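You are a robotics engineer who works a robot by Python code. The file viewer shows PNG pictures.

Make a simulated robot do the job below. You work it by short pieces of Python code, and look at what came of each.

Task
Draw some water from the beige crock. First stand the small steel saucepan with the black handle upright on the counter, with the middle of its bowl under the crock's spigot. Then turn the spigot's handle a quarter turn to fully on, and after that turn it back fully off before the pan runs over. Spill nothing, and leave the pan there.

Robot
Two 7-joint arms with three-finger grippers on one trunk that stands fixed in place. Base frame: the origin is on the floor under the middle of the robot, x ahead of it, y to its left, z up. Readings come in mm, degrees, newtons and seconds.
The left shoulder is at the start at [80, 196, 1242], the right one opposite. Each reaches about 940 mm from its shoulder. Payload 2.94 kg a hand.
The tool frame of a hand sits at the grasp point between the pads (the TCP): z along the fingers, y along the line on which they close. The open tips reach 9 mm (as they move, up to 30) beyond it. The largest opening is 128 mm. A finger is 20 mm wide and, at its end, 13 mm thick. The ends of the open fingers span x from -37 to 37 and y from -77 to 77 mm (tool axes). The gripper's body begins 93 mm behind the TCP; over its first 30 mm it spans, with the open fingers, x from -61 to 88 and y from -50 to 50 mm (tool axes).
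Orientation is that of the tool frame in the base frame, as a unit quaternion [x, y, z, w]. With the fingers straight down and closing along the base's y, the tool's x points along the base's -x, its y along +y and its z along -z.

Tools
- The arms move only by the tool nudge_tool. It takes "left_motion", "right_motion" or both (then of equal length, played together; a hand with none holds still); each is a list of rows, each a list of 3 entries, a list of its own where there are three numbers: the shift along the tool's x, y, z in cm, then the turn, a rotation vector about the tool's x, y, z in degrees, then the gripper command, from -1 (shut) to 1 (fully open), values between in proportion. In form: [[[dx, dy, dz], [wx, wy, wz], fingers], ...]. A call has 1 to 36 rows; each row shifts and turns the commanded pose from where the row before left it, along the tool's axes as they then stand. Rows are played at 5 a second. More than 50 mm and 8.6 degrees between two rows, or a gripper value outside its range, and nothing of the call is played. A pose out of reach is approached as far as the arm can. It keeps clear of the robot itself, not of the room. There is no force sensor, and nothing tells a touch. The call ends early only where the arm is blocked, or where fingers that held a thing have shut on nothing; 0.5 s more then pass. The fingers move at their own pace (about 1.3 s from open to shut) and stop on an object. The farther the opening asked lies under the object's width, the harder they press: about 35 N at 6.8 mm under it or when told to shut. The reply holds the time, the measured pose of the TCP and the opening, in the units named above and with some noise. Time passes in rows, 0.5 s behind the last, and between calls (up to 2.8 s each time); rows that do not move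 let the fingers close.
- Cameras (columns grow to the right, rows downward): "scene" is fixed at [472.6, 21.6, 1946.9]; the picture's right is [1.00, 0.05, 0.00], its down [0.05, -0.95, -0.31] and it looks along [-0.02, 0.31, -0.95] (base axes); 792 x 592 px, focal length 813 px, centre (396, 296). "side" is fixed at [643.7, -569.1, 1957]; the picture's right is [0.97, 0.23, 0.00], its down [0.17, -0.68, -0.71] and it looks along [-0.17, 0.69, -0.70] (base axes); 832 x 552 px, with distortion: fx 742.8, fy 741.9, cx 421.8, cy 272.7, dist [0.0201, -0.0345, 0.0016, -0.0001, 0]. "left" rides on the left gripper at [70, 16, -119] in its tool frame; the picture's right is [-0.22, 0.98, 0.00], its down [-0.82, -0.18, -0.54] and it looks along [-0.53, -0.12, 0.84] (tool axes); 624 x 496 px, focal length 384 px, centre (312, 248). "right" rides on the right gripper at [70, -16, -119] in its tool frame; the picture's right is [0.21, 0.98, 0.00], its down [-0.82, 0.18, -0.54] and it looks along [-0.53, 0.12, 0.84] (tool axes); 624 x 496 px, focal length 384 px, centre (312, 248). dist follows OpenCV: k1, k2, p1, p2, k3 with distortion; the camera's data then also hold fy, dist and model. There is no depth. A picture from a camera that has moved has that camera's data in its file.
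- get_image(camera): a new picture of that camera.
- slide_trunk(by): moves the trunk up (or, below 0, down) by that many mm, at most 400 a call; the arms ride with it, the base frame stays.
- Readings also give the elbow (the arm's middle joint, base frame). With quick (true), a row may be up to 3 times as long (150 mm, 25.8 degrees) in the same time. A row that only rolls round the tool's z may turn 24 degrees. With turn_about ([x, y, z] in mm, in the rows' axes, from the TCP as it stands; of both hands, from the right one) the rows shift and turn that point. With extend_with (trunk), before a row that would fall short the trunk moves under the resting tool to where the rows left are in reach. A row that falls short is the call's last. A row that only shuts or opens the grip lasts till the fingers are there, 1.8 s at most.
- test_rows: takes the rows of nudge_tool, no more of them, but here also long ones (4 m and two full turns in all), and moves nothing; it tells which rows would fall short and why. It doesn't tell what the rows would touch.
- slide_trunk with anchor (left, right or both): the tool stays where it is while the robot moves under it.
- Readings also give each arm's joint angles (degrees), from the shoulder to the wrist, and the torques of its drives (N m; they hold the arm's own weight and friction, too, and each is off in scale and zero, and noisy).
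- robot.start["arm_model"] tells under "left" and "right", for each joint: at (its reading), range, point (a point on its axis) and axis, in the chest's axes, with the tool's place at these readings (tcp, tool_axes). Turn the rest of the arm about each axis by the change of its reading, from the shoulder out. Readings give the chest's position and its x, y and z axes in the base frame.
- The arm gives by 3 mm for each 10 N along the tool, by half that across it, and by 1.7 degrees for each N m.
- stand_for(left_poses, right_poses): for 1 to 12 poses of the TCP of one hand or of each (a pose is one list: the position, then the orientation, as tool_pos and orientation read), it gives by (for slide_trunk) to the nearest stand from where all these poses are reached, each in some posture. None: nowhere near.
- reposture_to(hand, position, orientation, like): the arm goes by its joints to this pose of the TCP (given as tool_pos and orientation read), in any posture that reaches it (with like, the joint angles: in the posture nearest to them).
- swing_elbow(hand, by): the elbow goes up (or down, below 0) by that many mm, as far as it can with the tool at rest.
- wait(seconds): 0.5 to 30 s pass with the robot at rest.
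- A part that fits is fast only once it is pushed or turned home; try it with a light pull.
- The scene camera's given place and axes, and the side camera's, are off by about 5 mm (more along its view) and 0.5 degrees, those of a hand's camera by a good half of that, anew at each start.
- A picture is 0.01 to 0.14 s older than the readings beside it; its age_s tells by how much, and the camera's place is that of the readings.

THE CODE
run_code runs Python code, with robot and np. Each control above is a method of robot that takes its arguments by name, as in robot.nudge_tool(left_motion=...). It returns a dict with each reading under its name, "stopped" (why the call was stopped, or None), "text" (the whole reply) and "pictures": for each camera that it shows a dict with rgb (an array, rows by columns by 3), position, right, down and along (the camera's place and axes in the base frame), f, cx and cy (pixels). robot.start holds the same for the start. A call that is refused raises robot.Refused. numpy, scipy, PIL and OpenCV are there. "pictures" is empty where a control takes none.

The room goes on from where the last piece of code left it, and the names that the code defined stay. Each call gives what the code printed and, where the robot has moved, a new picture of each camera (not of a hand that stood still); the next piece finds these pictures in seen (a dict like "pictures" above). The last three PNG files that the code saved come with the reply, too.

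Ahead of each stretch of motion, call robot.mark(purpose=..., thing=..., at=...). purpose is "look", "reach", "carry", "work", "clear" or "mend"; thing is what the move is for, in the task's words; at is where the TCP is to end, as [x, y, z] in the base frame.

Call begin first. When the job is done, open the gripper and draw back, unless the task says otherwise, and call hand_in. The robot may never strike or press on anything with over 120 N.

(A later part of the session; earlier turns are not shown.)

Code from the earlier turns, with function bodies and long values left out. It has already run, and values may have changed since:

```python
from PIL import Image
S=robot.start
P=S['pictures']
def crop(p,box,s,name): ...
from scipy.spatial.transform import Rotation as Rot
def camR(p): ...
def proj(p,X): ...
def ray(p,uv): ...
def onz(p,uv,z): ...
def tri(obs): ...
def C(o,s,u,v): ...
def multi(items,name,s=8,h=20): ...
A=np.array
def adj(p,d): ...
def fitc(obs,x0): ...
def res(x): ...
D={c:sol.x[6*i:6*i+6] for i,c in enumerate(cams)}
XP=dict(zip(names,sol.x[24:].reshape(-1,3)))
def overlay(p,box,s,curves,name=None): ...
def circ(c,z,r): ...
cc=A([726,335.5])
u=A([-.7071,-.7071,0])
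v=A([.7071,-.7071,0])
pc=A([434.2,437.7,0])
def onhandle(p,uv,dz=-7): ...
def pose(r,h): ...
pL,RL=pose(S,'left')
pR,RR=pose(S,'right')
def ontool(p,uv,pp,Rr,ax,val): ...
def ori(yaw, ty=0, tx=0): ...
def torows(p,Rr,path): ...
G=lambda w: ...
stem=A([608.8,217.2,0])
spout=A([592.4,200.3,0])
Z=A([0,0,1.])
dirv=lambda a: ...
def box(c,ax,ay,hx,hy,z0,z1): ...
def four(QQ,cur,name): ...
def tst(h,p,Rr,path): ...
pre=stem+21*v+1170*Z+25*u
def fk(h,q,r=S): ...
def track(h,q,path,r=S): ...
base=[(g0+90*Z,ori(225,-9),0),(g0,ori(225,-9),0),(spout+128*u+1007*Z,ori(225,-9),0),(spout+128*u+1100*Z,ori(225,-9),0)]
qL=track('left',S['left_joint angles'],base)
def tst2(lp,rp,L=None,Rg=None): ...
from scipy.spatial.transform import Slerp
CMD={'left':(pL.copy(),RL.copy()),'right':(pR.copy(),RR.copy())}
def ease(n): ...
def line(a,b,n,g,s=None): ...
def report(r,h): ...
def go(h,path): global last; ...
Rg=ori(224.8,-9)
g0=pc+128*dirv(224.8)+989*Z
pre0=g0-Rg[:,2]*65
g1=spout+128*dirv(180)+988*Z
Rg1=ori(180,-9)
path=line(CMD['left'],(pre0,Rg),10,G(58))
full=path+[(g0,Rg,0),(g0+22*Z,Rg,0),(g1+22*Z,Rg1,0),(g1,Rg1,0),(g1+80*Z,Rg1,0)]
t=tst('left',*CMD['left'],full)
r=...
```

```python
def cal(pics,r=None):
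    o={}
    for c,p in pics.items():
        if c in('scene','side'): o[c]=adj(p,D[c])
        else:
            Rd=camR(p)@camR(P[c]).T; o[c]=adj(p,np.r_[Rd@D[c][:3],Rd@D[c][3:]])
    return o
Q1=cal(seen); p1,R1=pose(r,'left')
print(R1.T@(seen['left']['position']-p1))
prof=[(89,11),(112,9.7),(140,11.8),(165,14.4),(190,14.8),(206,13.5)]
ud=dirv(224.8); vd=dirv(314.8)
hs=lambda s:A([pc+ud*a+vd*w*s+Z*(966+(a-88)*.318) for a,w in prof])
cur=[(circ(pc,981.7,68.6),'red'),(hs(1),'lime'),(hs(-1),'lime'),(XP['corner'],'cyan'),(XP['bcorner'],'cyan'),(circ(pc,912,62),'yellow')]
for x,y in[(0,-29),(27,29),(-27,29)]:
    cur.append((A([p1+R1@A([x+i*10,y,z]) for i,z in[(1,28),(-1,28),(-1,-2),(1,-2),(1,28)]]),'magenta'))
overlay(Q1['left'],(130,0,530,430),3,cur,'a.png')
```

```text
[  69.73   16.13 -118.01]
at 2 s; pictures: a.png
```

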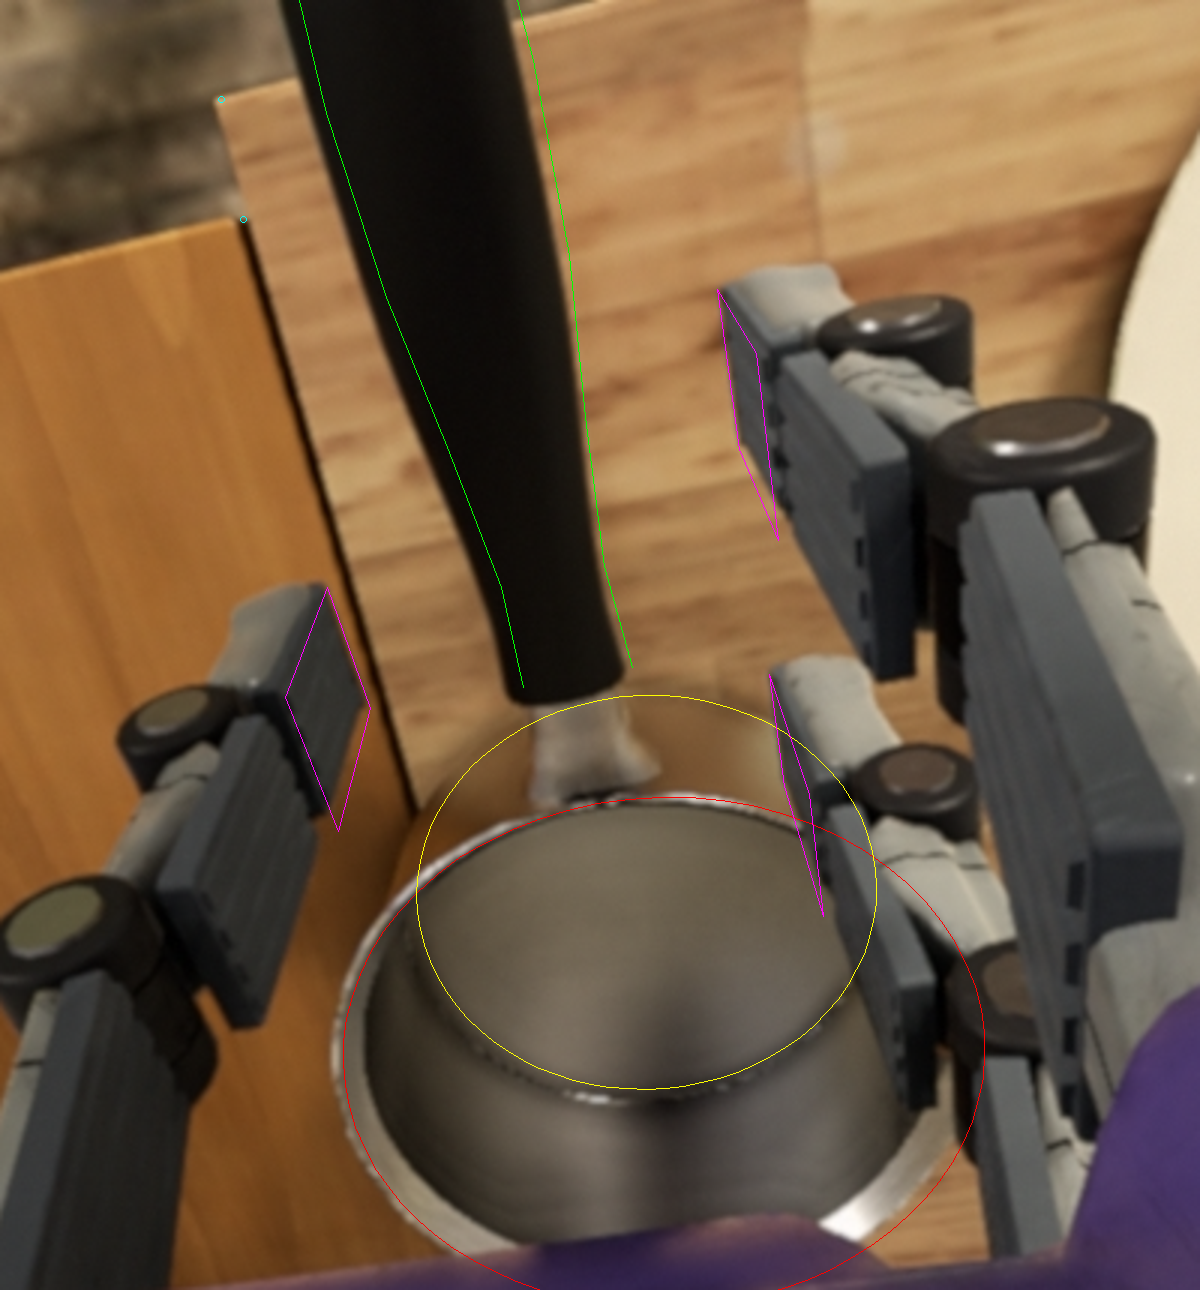

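```python
CMD['left']=(CMD['left'][0]+A([-1.3,1.9,0]),CMD['left'][1])
Rg=ori(222.5,-9); g0=pc+129*dirv(224.8)+989*Z+1.0*v
path=line(CMD['left'],(g0,Rg),5,G(50))
path+=[(g0,Rg,-1),(g0,Rg,-1)]
r=go('left',path)
```

```text
t 5.0 stop None left [343.  343.7 989. ] err [-0.37 -2.4   0.  ] [-0.02 -0.14 -0.02] w 28.0 
 q [41.3, 118.7, -37.3, 132.1, 109.3, -60.4, 75.6] tau [8.73, 16.88, 7.13, -2.31, 0.16, 0.25, -0.09] elbow [124.2, 523.1, 1394.2] chest [42.4, -0.5, 1248.7]
at 5 s; pictures: scene, left, side
```

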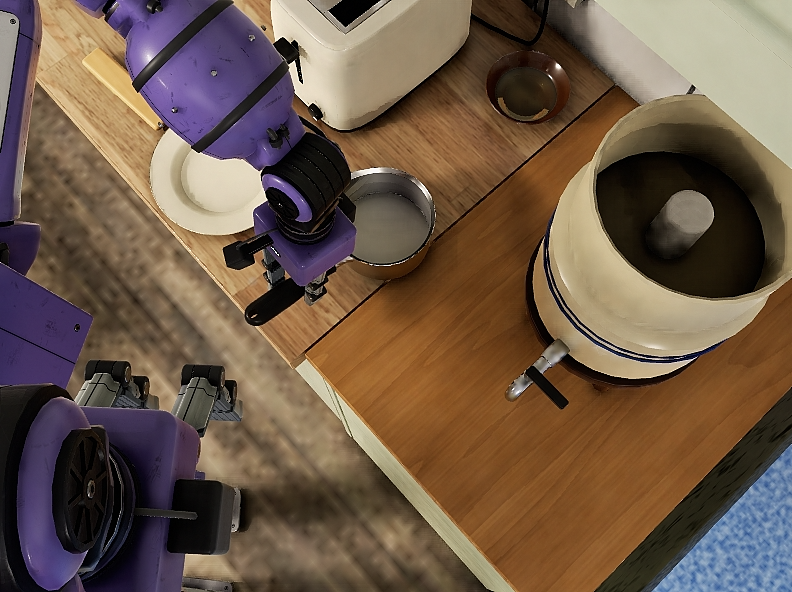

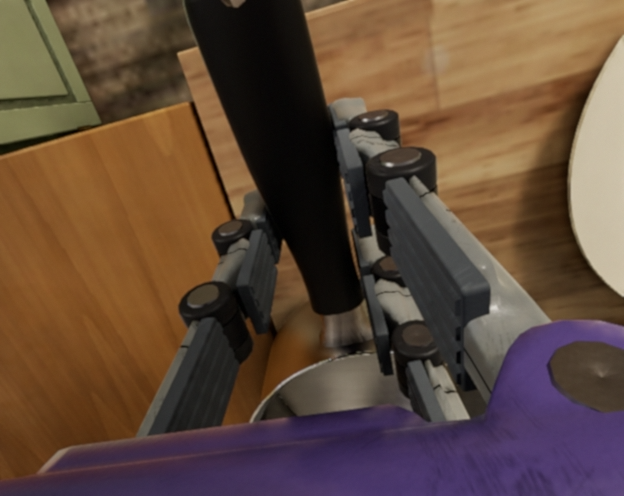

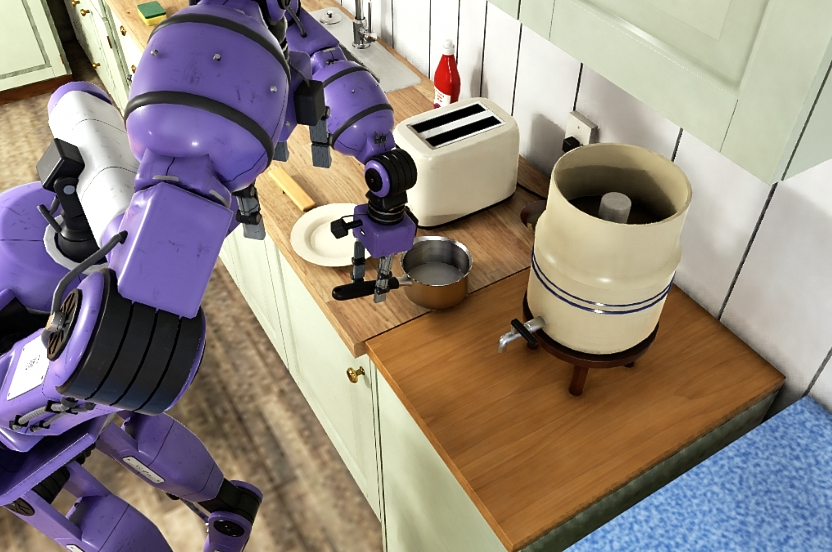

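```python
CMD['left']=(CMD['left'][0]+A([0,-1.0,0]),CMD['left'][1])
Q2=cal(seen); r2=r
crop(seen['left'],(170,60,470,440),3,'a.png')
robot.mark(purpose='carry',thing="the small steel saucepan",at=g1.tolist())
gC=CMD['left'][0].copy()
r=go('left',line(CMD['left'],(gC+25*Z,Rg),4,-1))
crop(r['pictures']['left'],(170,60,470,440),3,'b.png')
```

```text
t 6.2 stop None left [ 343.   343.5 1013.1] err [-0.37 -1.6  -0.9 ] [-0.43  0.32  0.13] w 28.0 
 q [43.3, 121.7, -36.6, 131.9, 114.4, -62.0, 73.1] tau [9.52, 17.21, 8.24, -4.1, -0.06, -0.13, -0.08] elbow [115.0, 518.0, 1414.5] chest [42.5, -0.4, 1248.6]
Traceback (most recent call last):
  File "code15", line 8, in <module>
    crop(r['pictures']['left'],(170,60,470,440),3,'b.png')
         ~~~~~~~~~~~~~^^^^^^^^
KeyError: 'left'
at 6 s; pictures: scene, left, side, a.png
```

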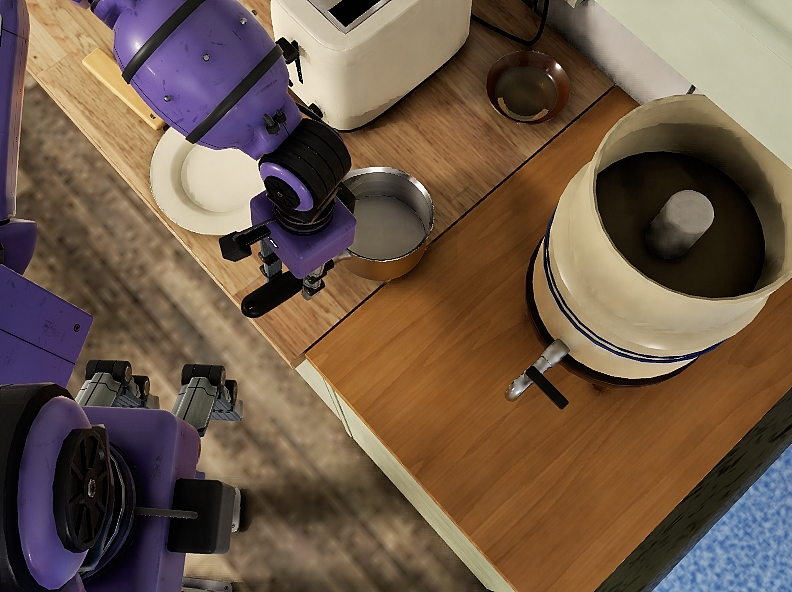

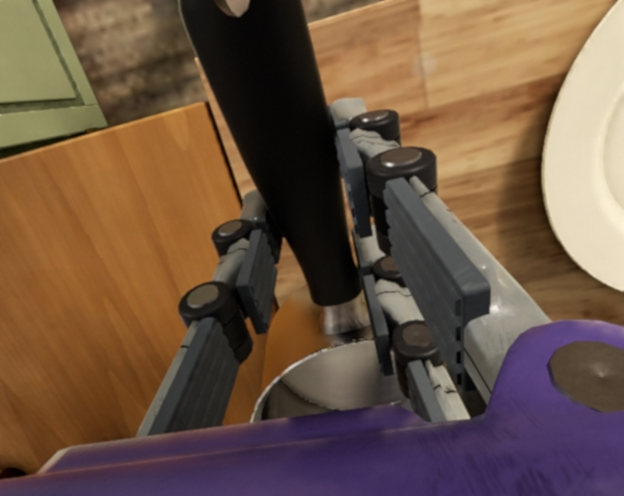

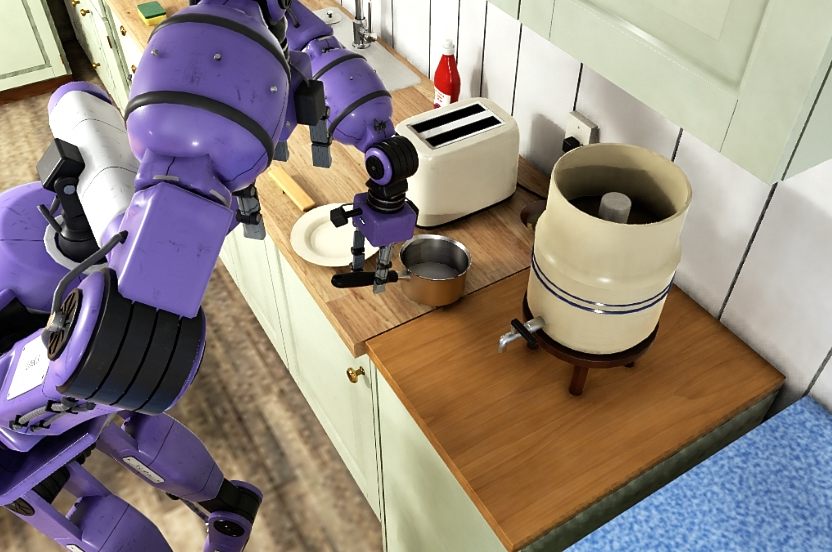

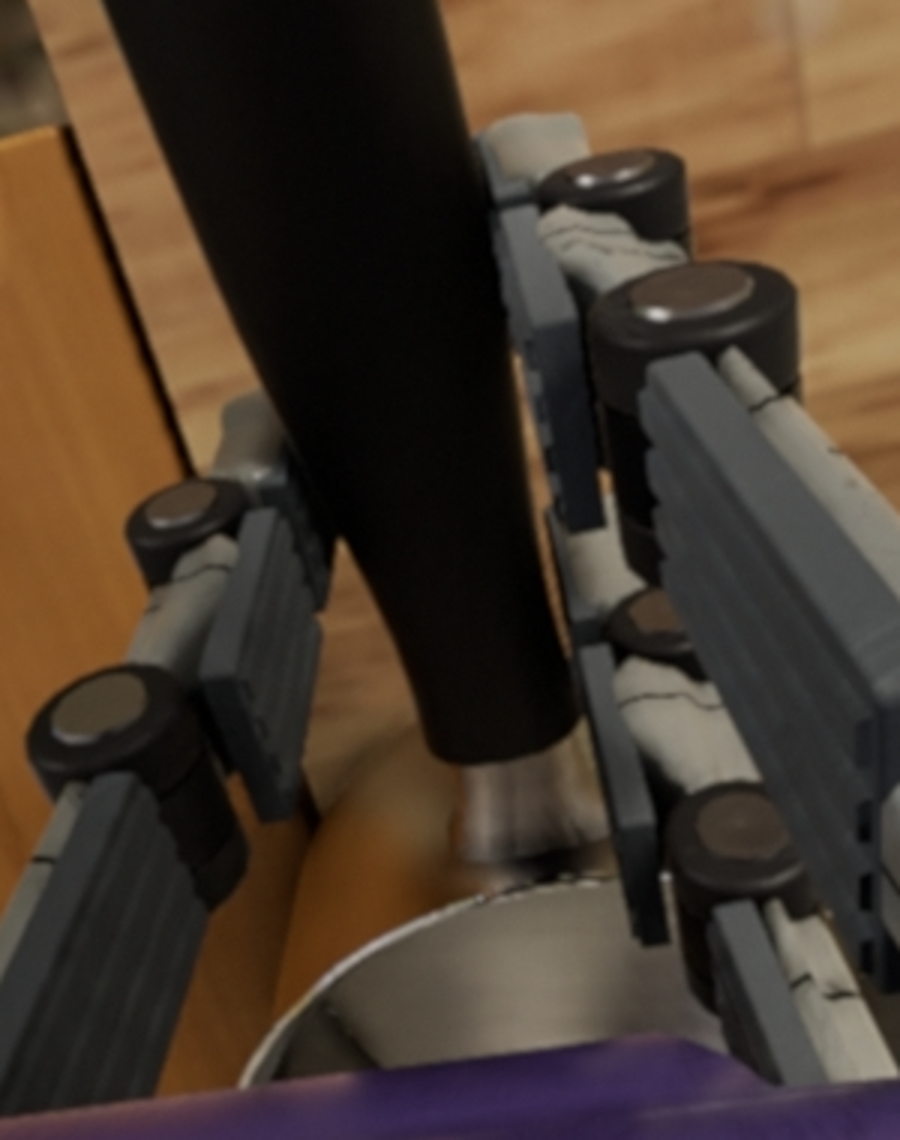

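```python
r=last; Q3=cal(seen)
def pancur(T,t):
    f=lambda X:(np.atleast_2d(X)@T.T+t)
    return [(f(circ(pc,981.7,68.6)),'red'),(f(hs(1)),'lime'),(f(hs(-1)),'lime'),(f(circ(pc,914,64)),'yellow'),(f(XP['hole']),'cyan')]
piv=pc+129*ud+979*Z
def droop(a,lift):
    T=Rot.from_rotvec(-vd*np.radians(a)).as_matrix(); return T,piv+lift*Z-T@piv
T,t=droop(6,24); print(T@(pc+981.7*Z)+t)
def three(QQ,cur,name,bs=(230,150,450,330),bd=(320,220,490,330),bl=(170,0,470,440),hand='left'):
    a=overlay(QQ['scene'],bs,4,cur);b=overlay(QQ['side'],bd,5,cur);c=overlay(QQ[hand],bl,3,cur)
    W=max(a.width,b.width)
    im=Image.new('RGB',(W+c.width,max(a.height+b.height,c.height)));im.paste(a,(0,0));im.paste(b,(0,a.height));im.paste(c,(W,0));im.save(name)
three(Q2,pancur(*droop(0,0)),'a.png')
three(Q3,pancur(T,t),'b.png')
```

```text
[433.9 437.4 992.2]
at 6 s; pictures: a.png, b.png
```

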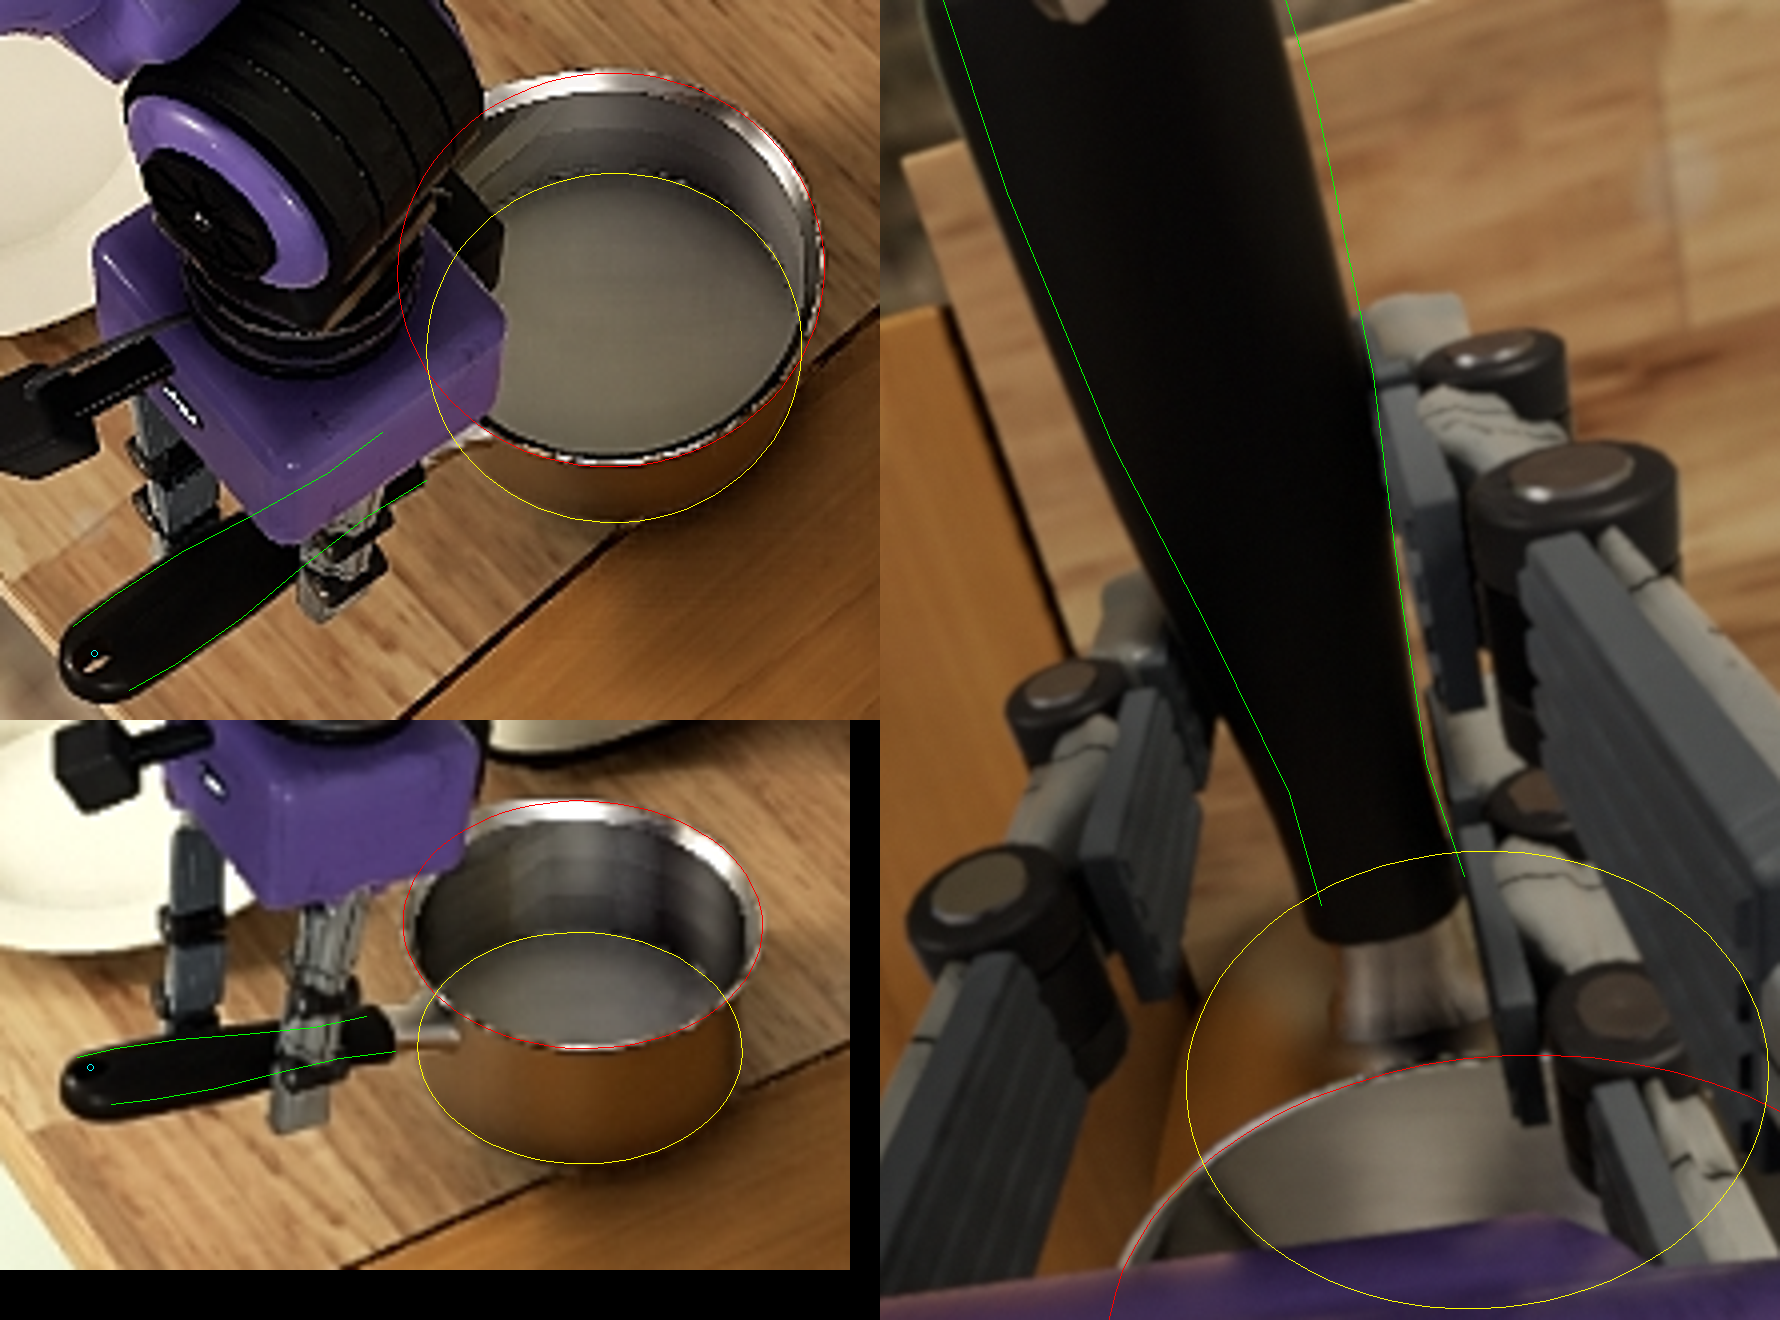

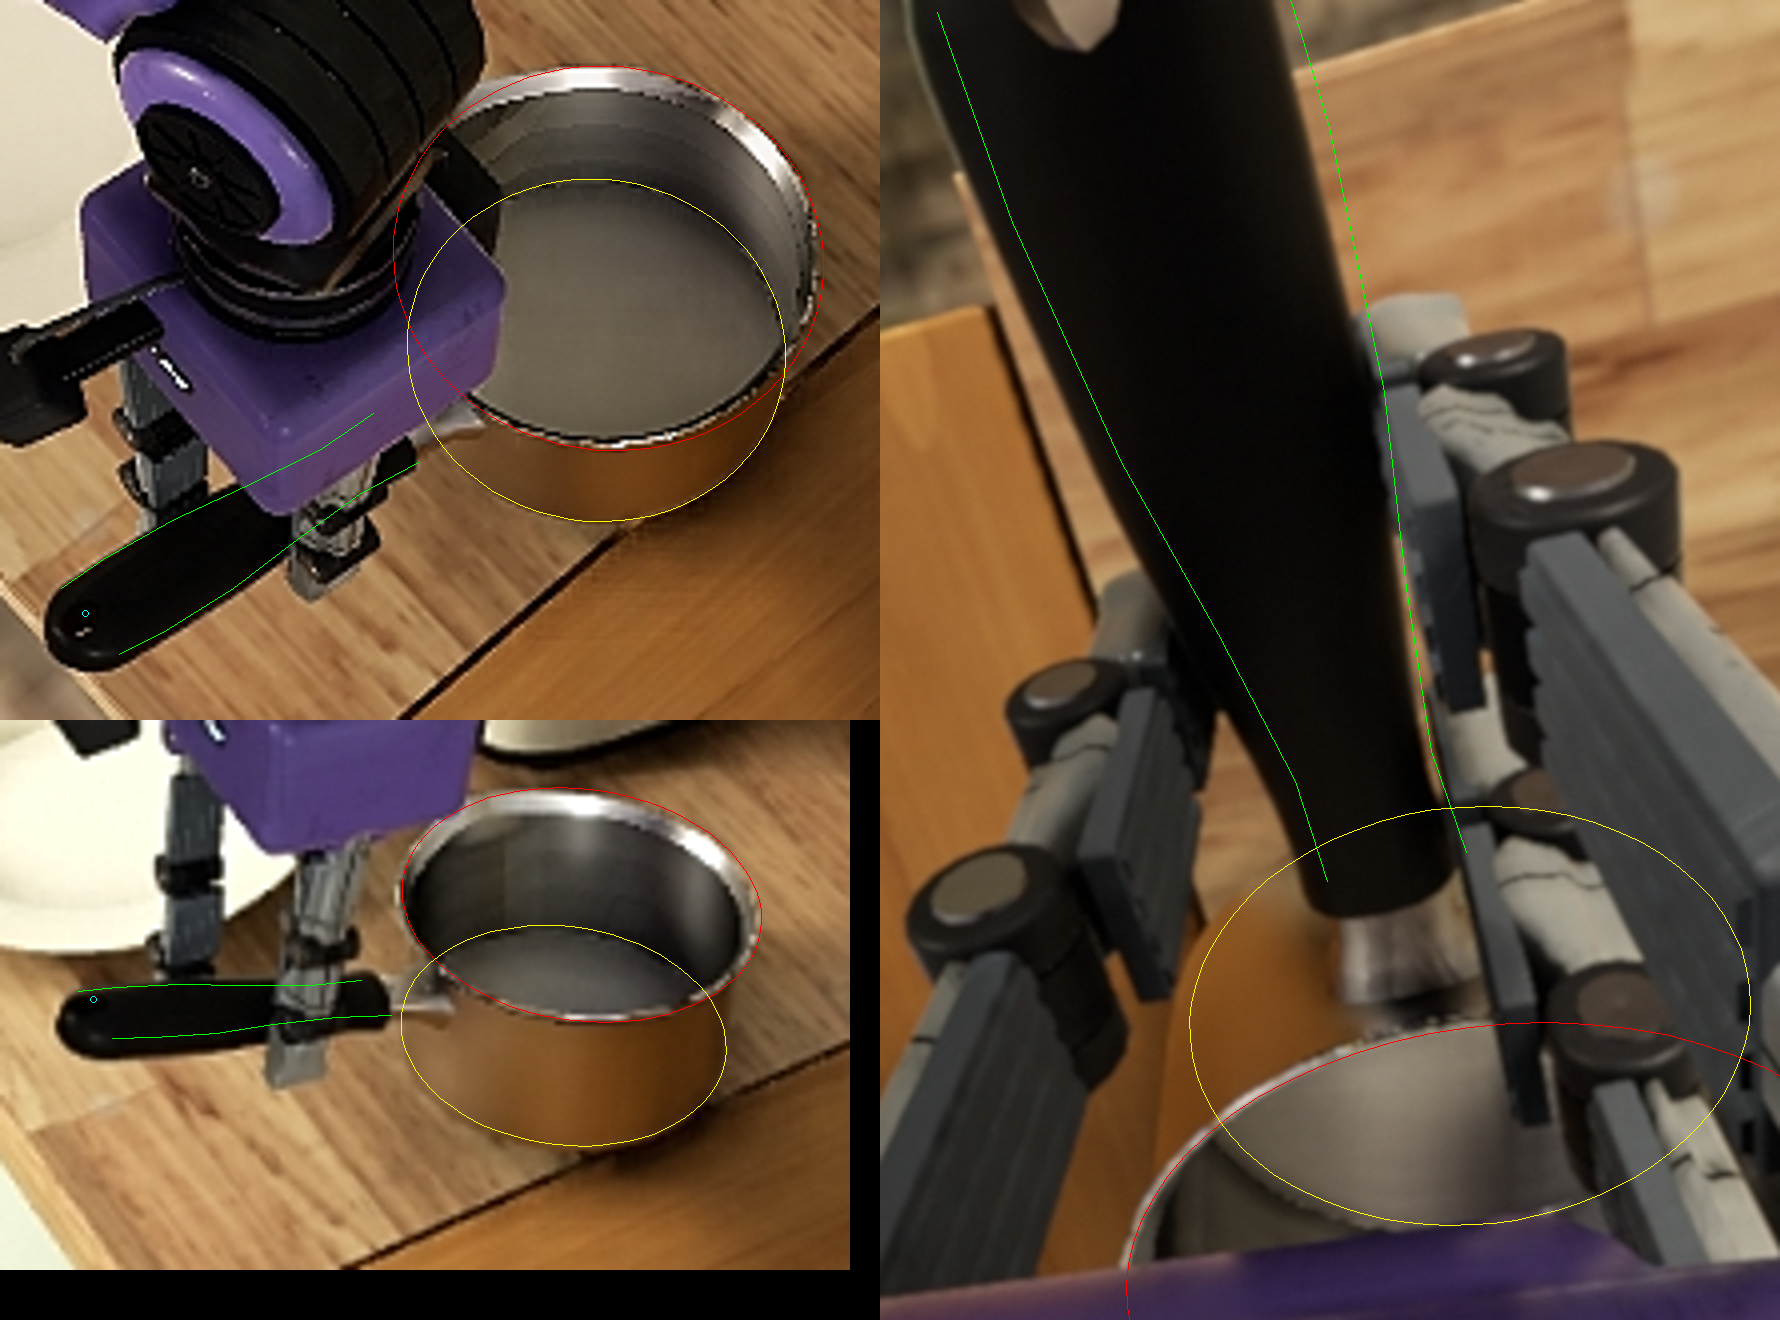

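```python
piv=pc+148*ud+985*Z
T,t=droop(4.7,24)
pcen=T@(pc+0.7*v+981.7*Z)+t
pC,RC=CMD['left']
off=RC.T@(pcen-pC); print(off)
n=14; s=ease(n); path=[]
c0=pcen.copy(); c1=spout+(979.5+15)*Z
for k in s:
    lev=min(1,k/0.25); lev=lev*(2-lev)
    M=ori(222.5+(180-222.5)*k,-9+4.7*lev)
    c=c0+(c1-c0)*k+u*32*np.sin(np.pi*k)
    c[2]=c0[2]+(1010-c0[2])*lev+(c1[2]-1010)*max(0,(k-.7)/.3)**2
    path.append((c-M@off,M,-1))
for p,M,g in path: print(np.round(p),np.round(p+M@off),round(np.linalg.norm((p+M@off)[:2]-cc)))
t_=tst('left',*CMD['left'],path+[(path[-1][0]-16*Z,path[-1][1],-1)]); print(t_)
if 'fall short' not in t_: r=go('left',path)
```

```text
[-130.4     6.18    0.02]
[ 344.  337. 1015.] [437. 426. 998.] 303
[ 345.  324. 1017.] [ 442.  410. 1003.] 294
[ 346.  309. 1019.] [ 448.  390. 1007.] 284
[ 349.  292. 1020.] [ 455.  368. 1010.] 272
[ 354.  275. 1020.] [ 465.  343. 1010.] 261
[ 362.  258. 1020.] [ 477.  319. 1010.] 250
[ 372.  243. 1020.] [ 491.  296. 1010.] 239
[ 384.  230. 1020.] [ 507.  275. 1010.] 228
[ 399.  220. 1020.] [ 524.  256. 1010.] 217
[ 414.  211. 1019.] [ 541.  239. 1009.] 208
[ 429.  205. 1016.] [ 558.  226. 1006.] 201
[ 443.  200. 1012.] [ 573.  215. 1002.] 195
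[ 455.  196. 1008.] [584. 206. 998.] 192
[ 462.  194. 1004.] [592. 200. 994.] 190
every row is in reach
t 9.5 stop None left [ 464.1  194.4 1004.2] err [ 1.73  0.28 -0.09] [ 0.12 -0.4   0.11] w 28.0 
 q [72.8, 71.9, -41.5, 122.2, 88.7, -100.5, 65.0] tau [18.56, 10.28, 9.24, -0.21, 0.36, 0.17, -0.27] elbow [306.0, 478.6, 1192.5] chest [42.4, -0.6, 1248.3]
at 9 s; pictures: scene, left, side
```

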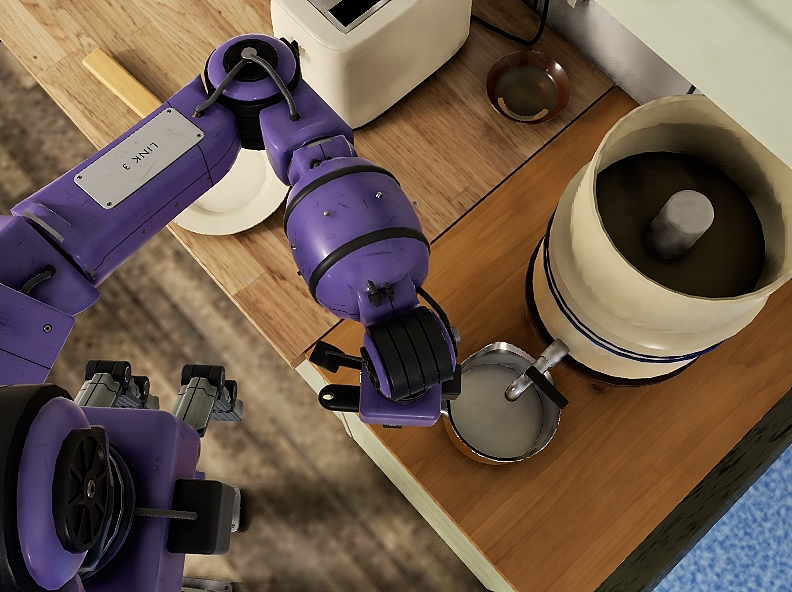

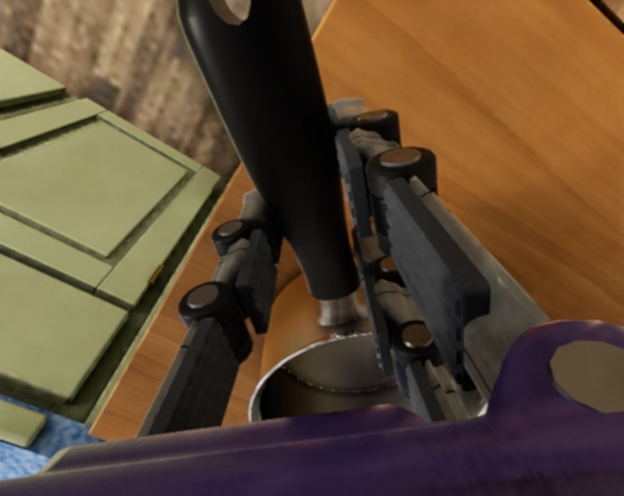

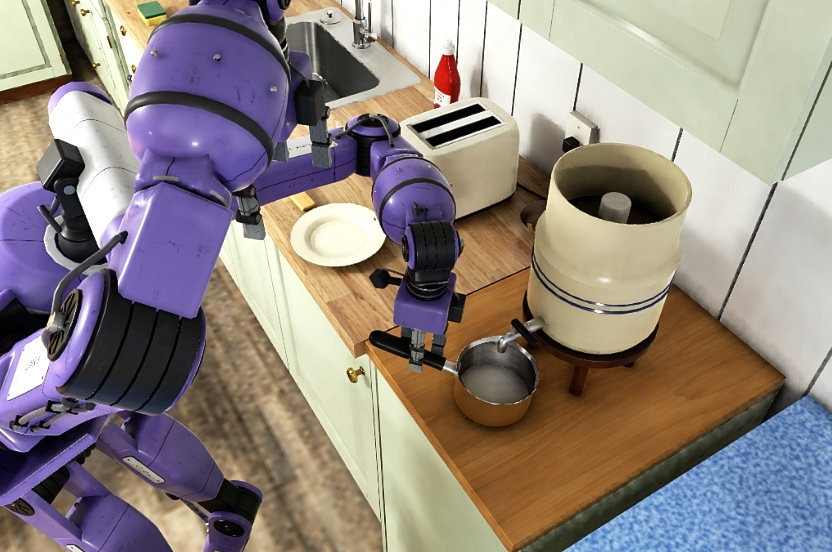

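```python
Q4=cal(seen)
def panpose(c,z,yaw,dip):
    T=Rot.from_euler('z',yaw-224.8,degrees=True).as_matrix()@Rot.from_rotvec(-vd*np.radians(dip)).as_matrix()
    return T,A([c[0],c[1],z])-T@(pc+981.7*Z)
three(Q4,pancur(*panpose((592.5,200),987,182.3,3.2))+[(A([spout+1036*Z,spout+987*Z]),'cyan')],'a.png',bs=(310,320,590,480),bd=(360,300,570,440))
```

```text
at 9 s; pictures: none, as the robot has not moved
```

View /workdir/runs/start0/a.png

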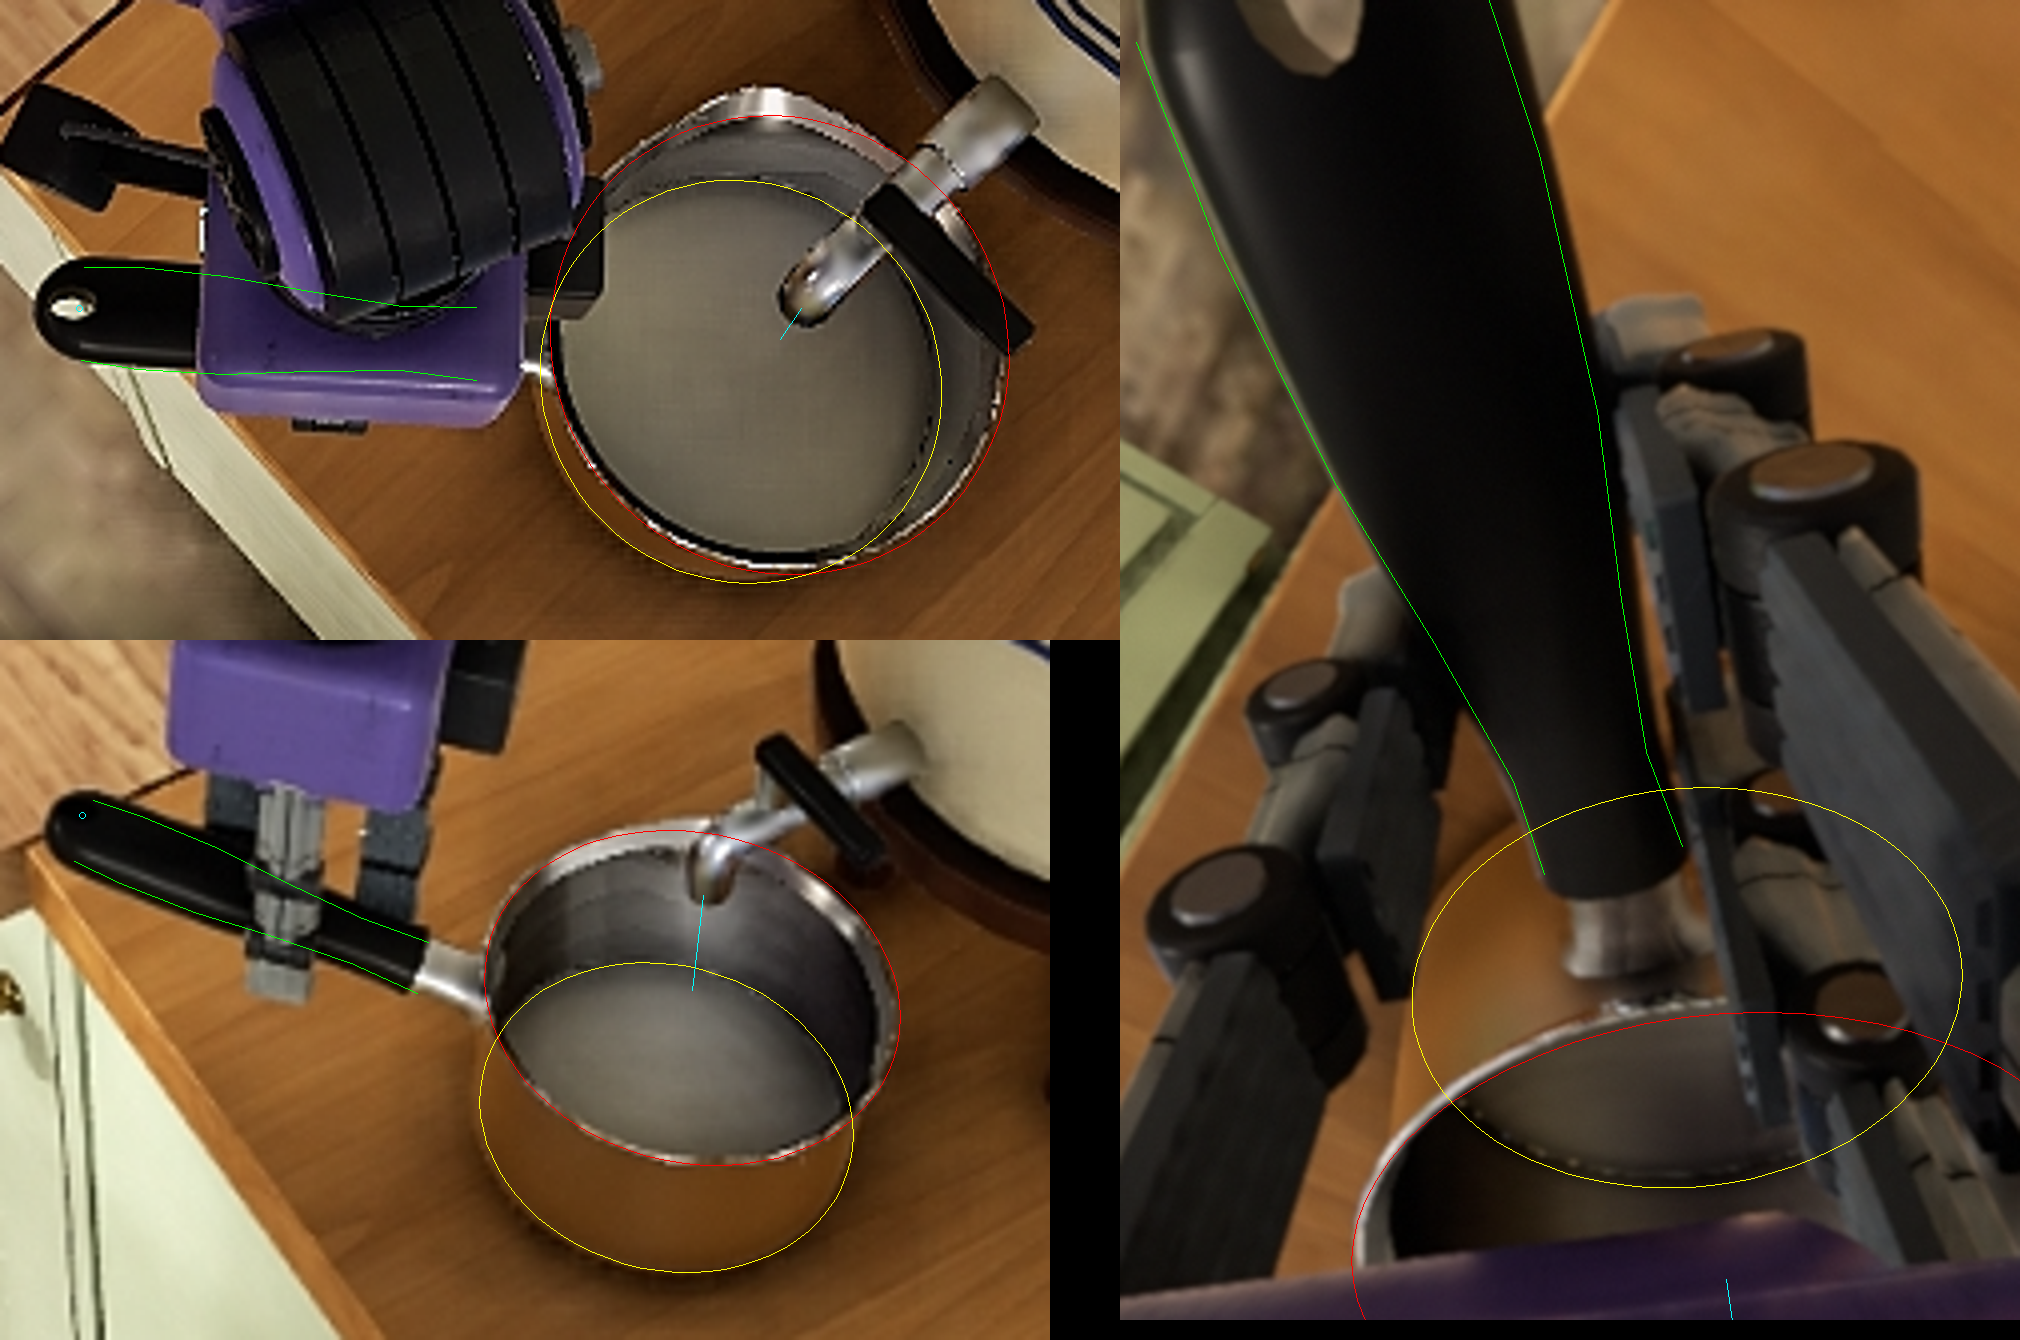

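```python
pC,RC=CMD['left']
off=RC.T@(A([591.2,201,987])-pC)
M=ori(180,-4.3+3.0); tgt=spout+979*Z-M@off; print(tgt)
robot.mark(purpose='carry',thing="the small steel saucepan",at=tgt.tolist())
r=go('left',line(CMD['left'],(tgt,M),4,-1))
```

```text
[462.84 193.42 989.53]
t 10.8 stop None left [463.2 194.1 989.5] err [ 0.36  0.68 -0.03] [ 0.12 -0.04  0.11] w 28.0 
 q [70.7, 72.3, -41.9, 124.2, 84.9, -97.9, 65.6] tau [17.13, 10.79, 8.79, -0.61, -0.37, 0.22, -0.04] elbow [298.6, 485.7, 1189.6] chest [42.0, -0.6, 1248.4]
at 11 s; pictures: scene, left, side
```

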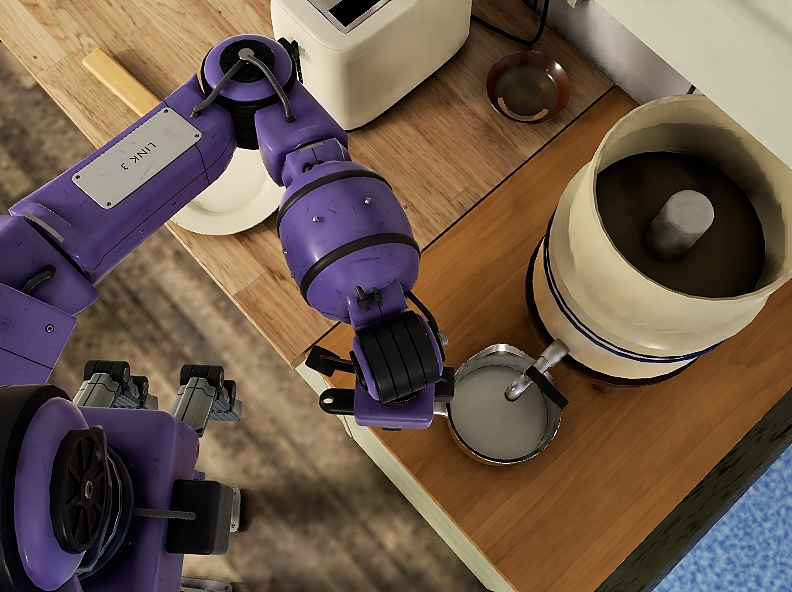

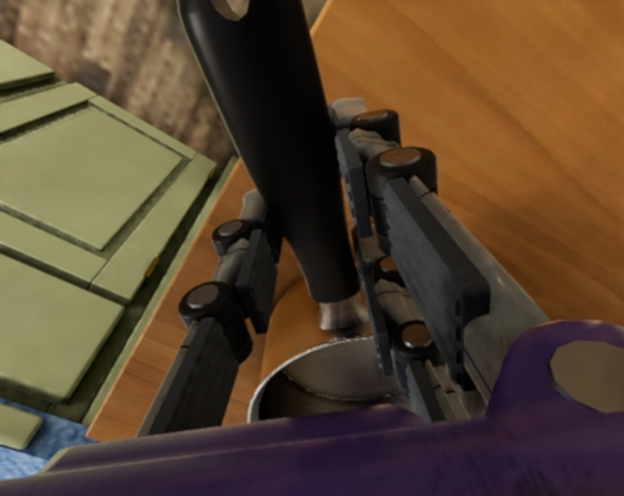

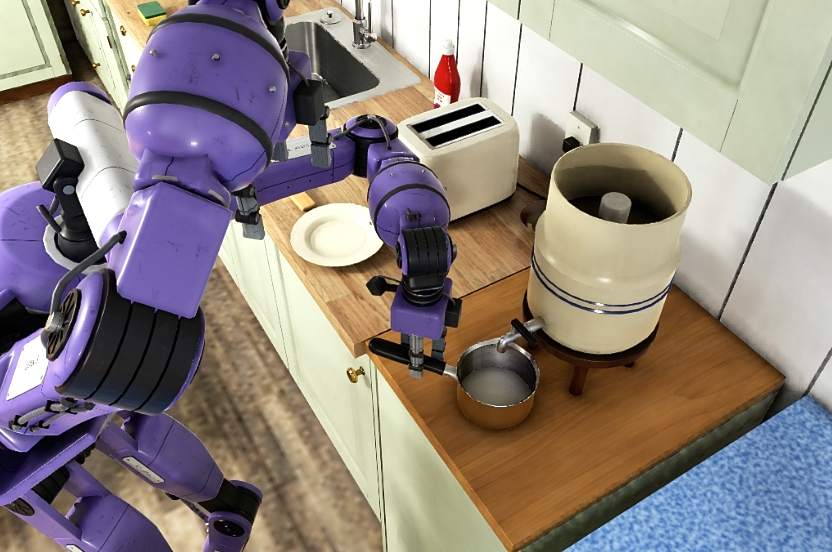

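```python
r5=r
def lev(a,y0,ty,tx,rr=21.5,depth=20):
    M=ori(y0-a,ty,tx); return (stem+rr*dirv(315-a)+1088.3*Z-M[:,2]*depth,M)
pC,RC=CMD['left']
upL=(pC+80*Z,RC)
PQ=lambda L:[list(a[0])+list(Rot.from_matrix(a[1]).as_quat()) for a in L]
for y0,ty,tx in[(315,0,15),(315,0,30),(315,0,45),(135,0,-20),(135,0,-30),(135,0,-45)]:
    p0,M0=lev(0,y0,ty,tx); pre=p0-M0[:,2]*40
    path=[upL+(0,)]+[(upL[0]+(pre-upL[0])*s,ori(180+(y0-180)*s,ty*s,tx*s),0) for s in np.linspace(0,1,9)[1:]]
    path+=[lev(a,y0,ty,tx)+(0,) for a in (0,30,60,90,60,30,0)]
    print('L',y0,ty,tx,tst('left',pC,RC,path), robot.stand_for(left_poses=PQ(path[8:13]))['text'])
    if abs(tx)==30: track('left',r['left_joint angles'],path[:13],r)
```

```text
L 315 0 15 left hand would fall short: row 9, 10, 11, 16 (row 9: joint 6, 7 at its end (1 is at the shoulder); short by 20.0 mm and 17.0 degrees; the last pose is in reach with the trunk moved by -50.0 mm; with extend_with the robot looks for a place from which the rows are in reach) by: None
L 315 0 30 left hand would fall short: row 8, 9, 10, 11, 16 (row 8: joint 6, 7 at its end (1 is at the shoulder); short by 6.0 mm and 6.0 degrees; another posture of the arm reaches the last pose; with extend_with the robot looks for a place from which the rows are in reach) by: None
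[  78.   74.  -38.  124.   95. -104.   67.] 0.0 [ 311.  480. 1224.]
[  78.   75.  -36.  122.   95. -101.   81.] 0.0 [ 306.  484. 1228.]
[ 78.  76. -35. 121.  94. -98.  96.] 0.0 [ 302.  487. 1230.]
[ 78.  76. -34. 120.  91. -96. 112.] 0.0 [ 301.  488. 1232.]
[ 79.  76. -34. 121.  86. -96. 129.] 0.0 [ 306.  484. 1233.]
[ 81.  73. -35. 121.  80. -98. 147.] 0.0 [ 320.  474. 1233.]
[  85.   69.  -38.  120.   73. -104.  165.] 0.0 [ 342.  454. 1231.]
[  83.   60.  -32.  117.   63. -115.  172.] 15.5 [ 367.  421. 1193.]
[  83.   58.  -31.  112.   56. -115.  172.] 55.4 [ 374.  410. 1187.]
[  77.   55.  -28.  111.   49. -115.  172.] 42.7 [ 368.  405. 1150.]
[  75.   59.  -27.  119.   54. -111.  160.] 0.0 [ 351.  428. 1155.]
[ 65.  65. -17. 120.  66. -96. 129.] 0.0 [ 304.  470. 1151.]
[ 59.  66.  -8. 113.  81. -92.  92.] 0.0 [ 282.  482. 1139.]
L 315 0 45 left hand would fall short: row 8, 9, 10, 11, 16 (row 8: joint 6, 7 at its end (1 is at the shoulder); short by 9.0 mm and 9.0 degrees; another posture of the arm reaches the last pose; with extend_with the robot looks for a place from which the rows are in reach) by: 0.0
L 135 0 -20 left hand would fall short: row 6, 7, 8, 9 (row 6: the arm would meet the robot's body; short by 9.0 mm and 3.0 degrees; the last pose is in reach with the trunk moved by 50.0 mm; with extend_with the robot looks for a place from which the rows are in reach) by: -100.0
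L 135 0 -30 left hand would fall short: row 5, 6, 7, 8, 9, 10, 11 (row 5: the arm would meet the robot's body; short by 6.0 mm and 2.0 degrees; another posture of the arm reaches the last pose; with extend_with the robot looks for a place from which the rows are in reach) by: None
[  78.   74.  -38.  124.   95. -104.   67.] 0.0 [ 311.  480. 1224.]
[  82.   71.  -40.  121.   92. -108.   62.] 0.0 [ 329.  465. 1227.]
[  86.   69.  -42.  119.   89. -112.   56.] 0.0 [ 346.  450. 1231.]
[  89.   66.  -45.  116.   86. -115.   50.] 0.0 [ 360.  436. 1236.]
[  94.   66.  -49.  114.   84. -115.   44.] 0.0 [ 369.  425. 1250.]
[  97.   65.  -52.  113.   81. -115.   38.] 0.0 [ 377.  416. 1261.]
[  99.   64.  -54.  112.   77. -115.   31.] 0.0 [ 382.  409. 1268.]
[ 101.   63.  -56.  111.   73. -114.   25.] 0.0 [ 386.  403. 1275.]
[ 102.   63.  -58.  111.   69. -112.   19.] 0.0 [ 387.  401. 1281.]
[  99.   64.  -60.  110.   65. -108.   17.] 0.0 [ 382.  409. 1265.]
[ 94.  75. -56. 120.  67. -91.  -9.] 0.0 [ 335.  460. 1274.]
[ 88.  85. -52. 122.  77. -72. -43.] 0.0 [ 279.  501. 1286.]
[ 81.  89. -47. 114.  97. -64. -88.] 0.0 [ 251.  517. 1286.]
L 135 0 -45 left hand would fall short: row 4, 5, 6, 7, 8, 9, 10, 11, 12, 16 (row 4: the arm would meet the robot's body; short by 6.0 mm and 2.0 degrees; another posture of the arm reaches the last pose; with extend_with the robot looks for a place from which the rows are in reach) by: 0.0
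at 11 s; pictures: scene, side
```

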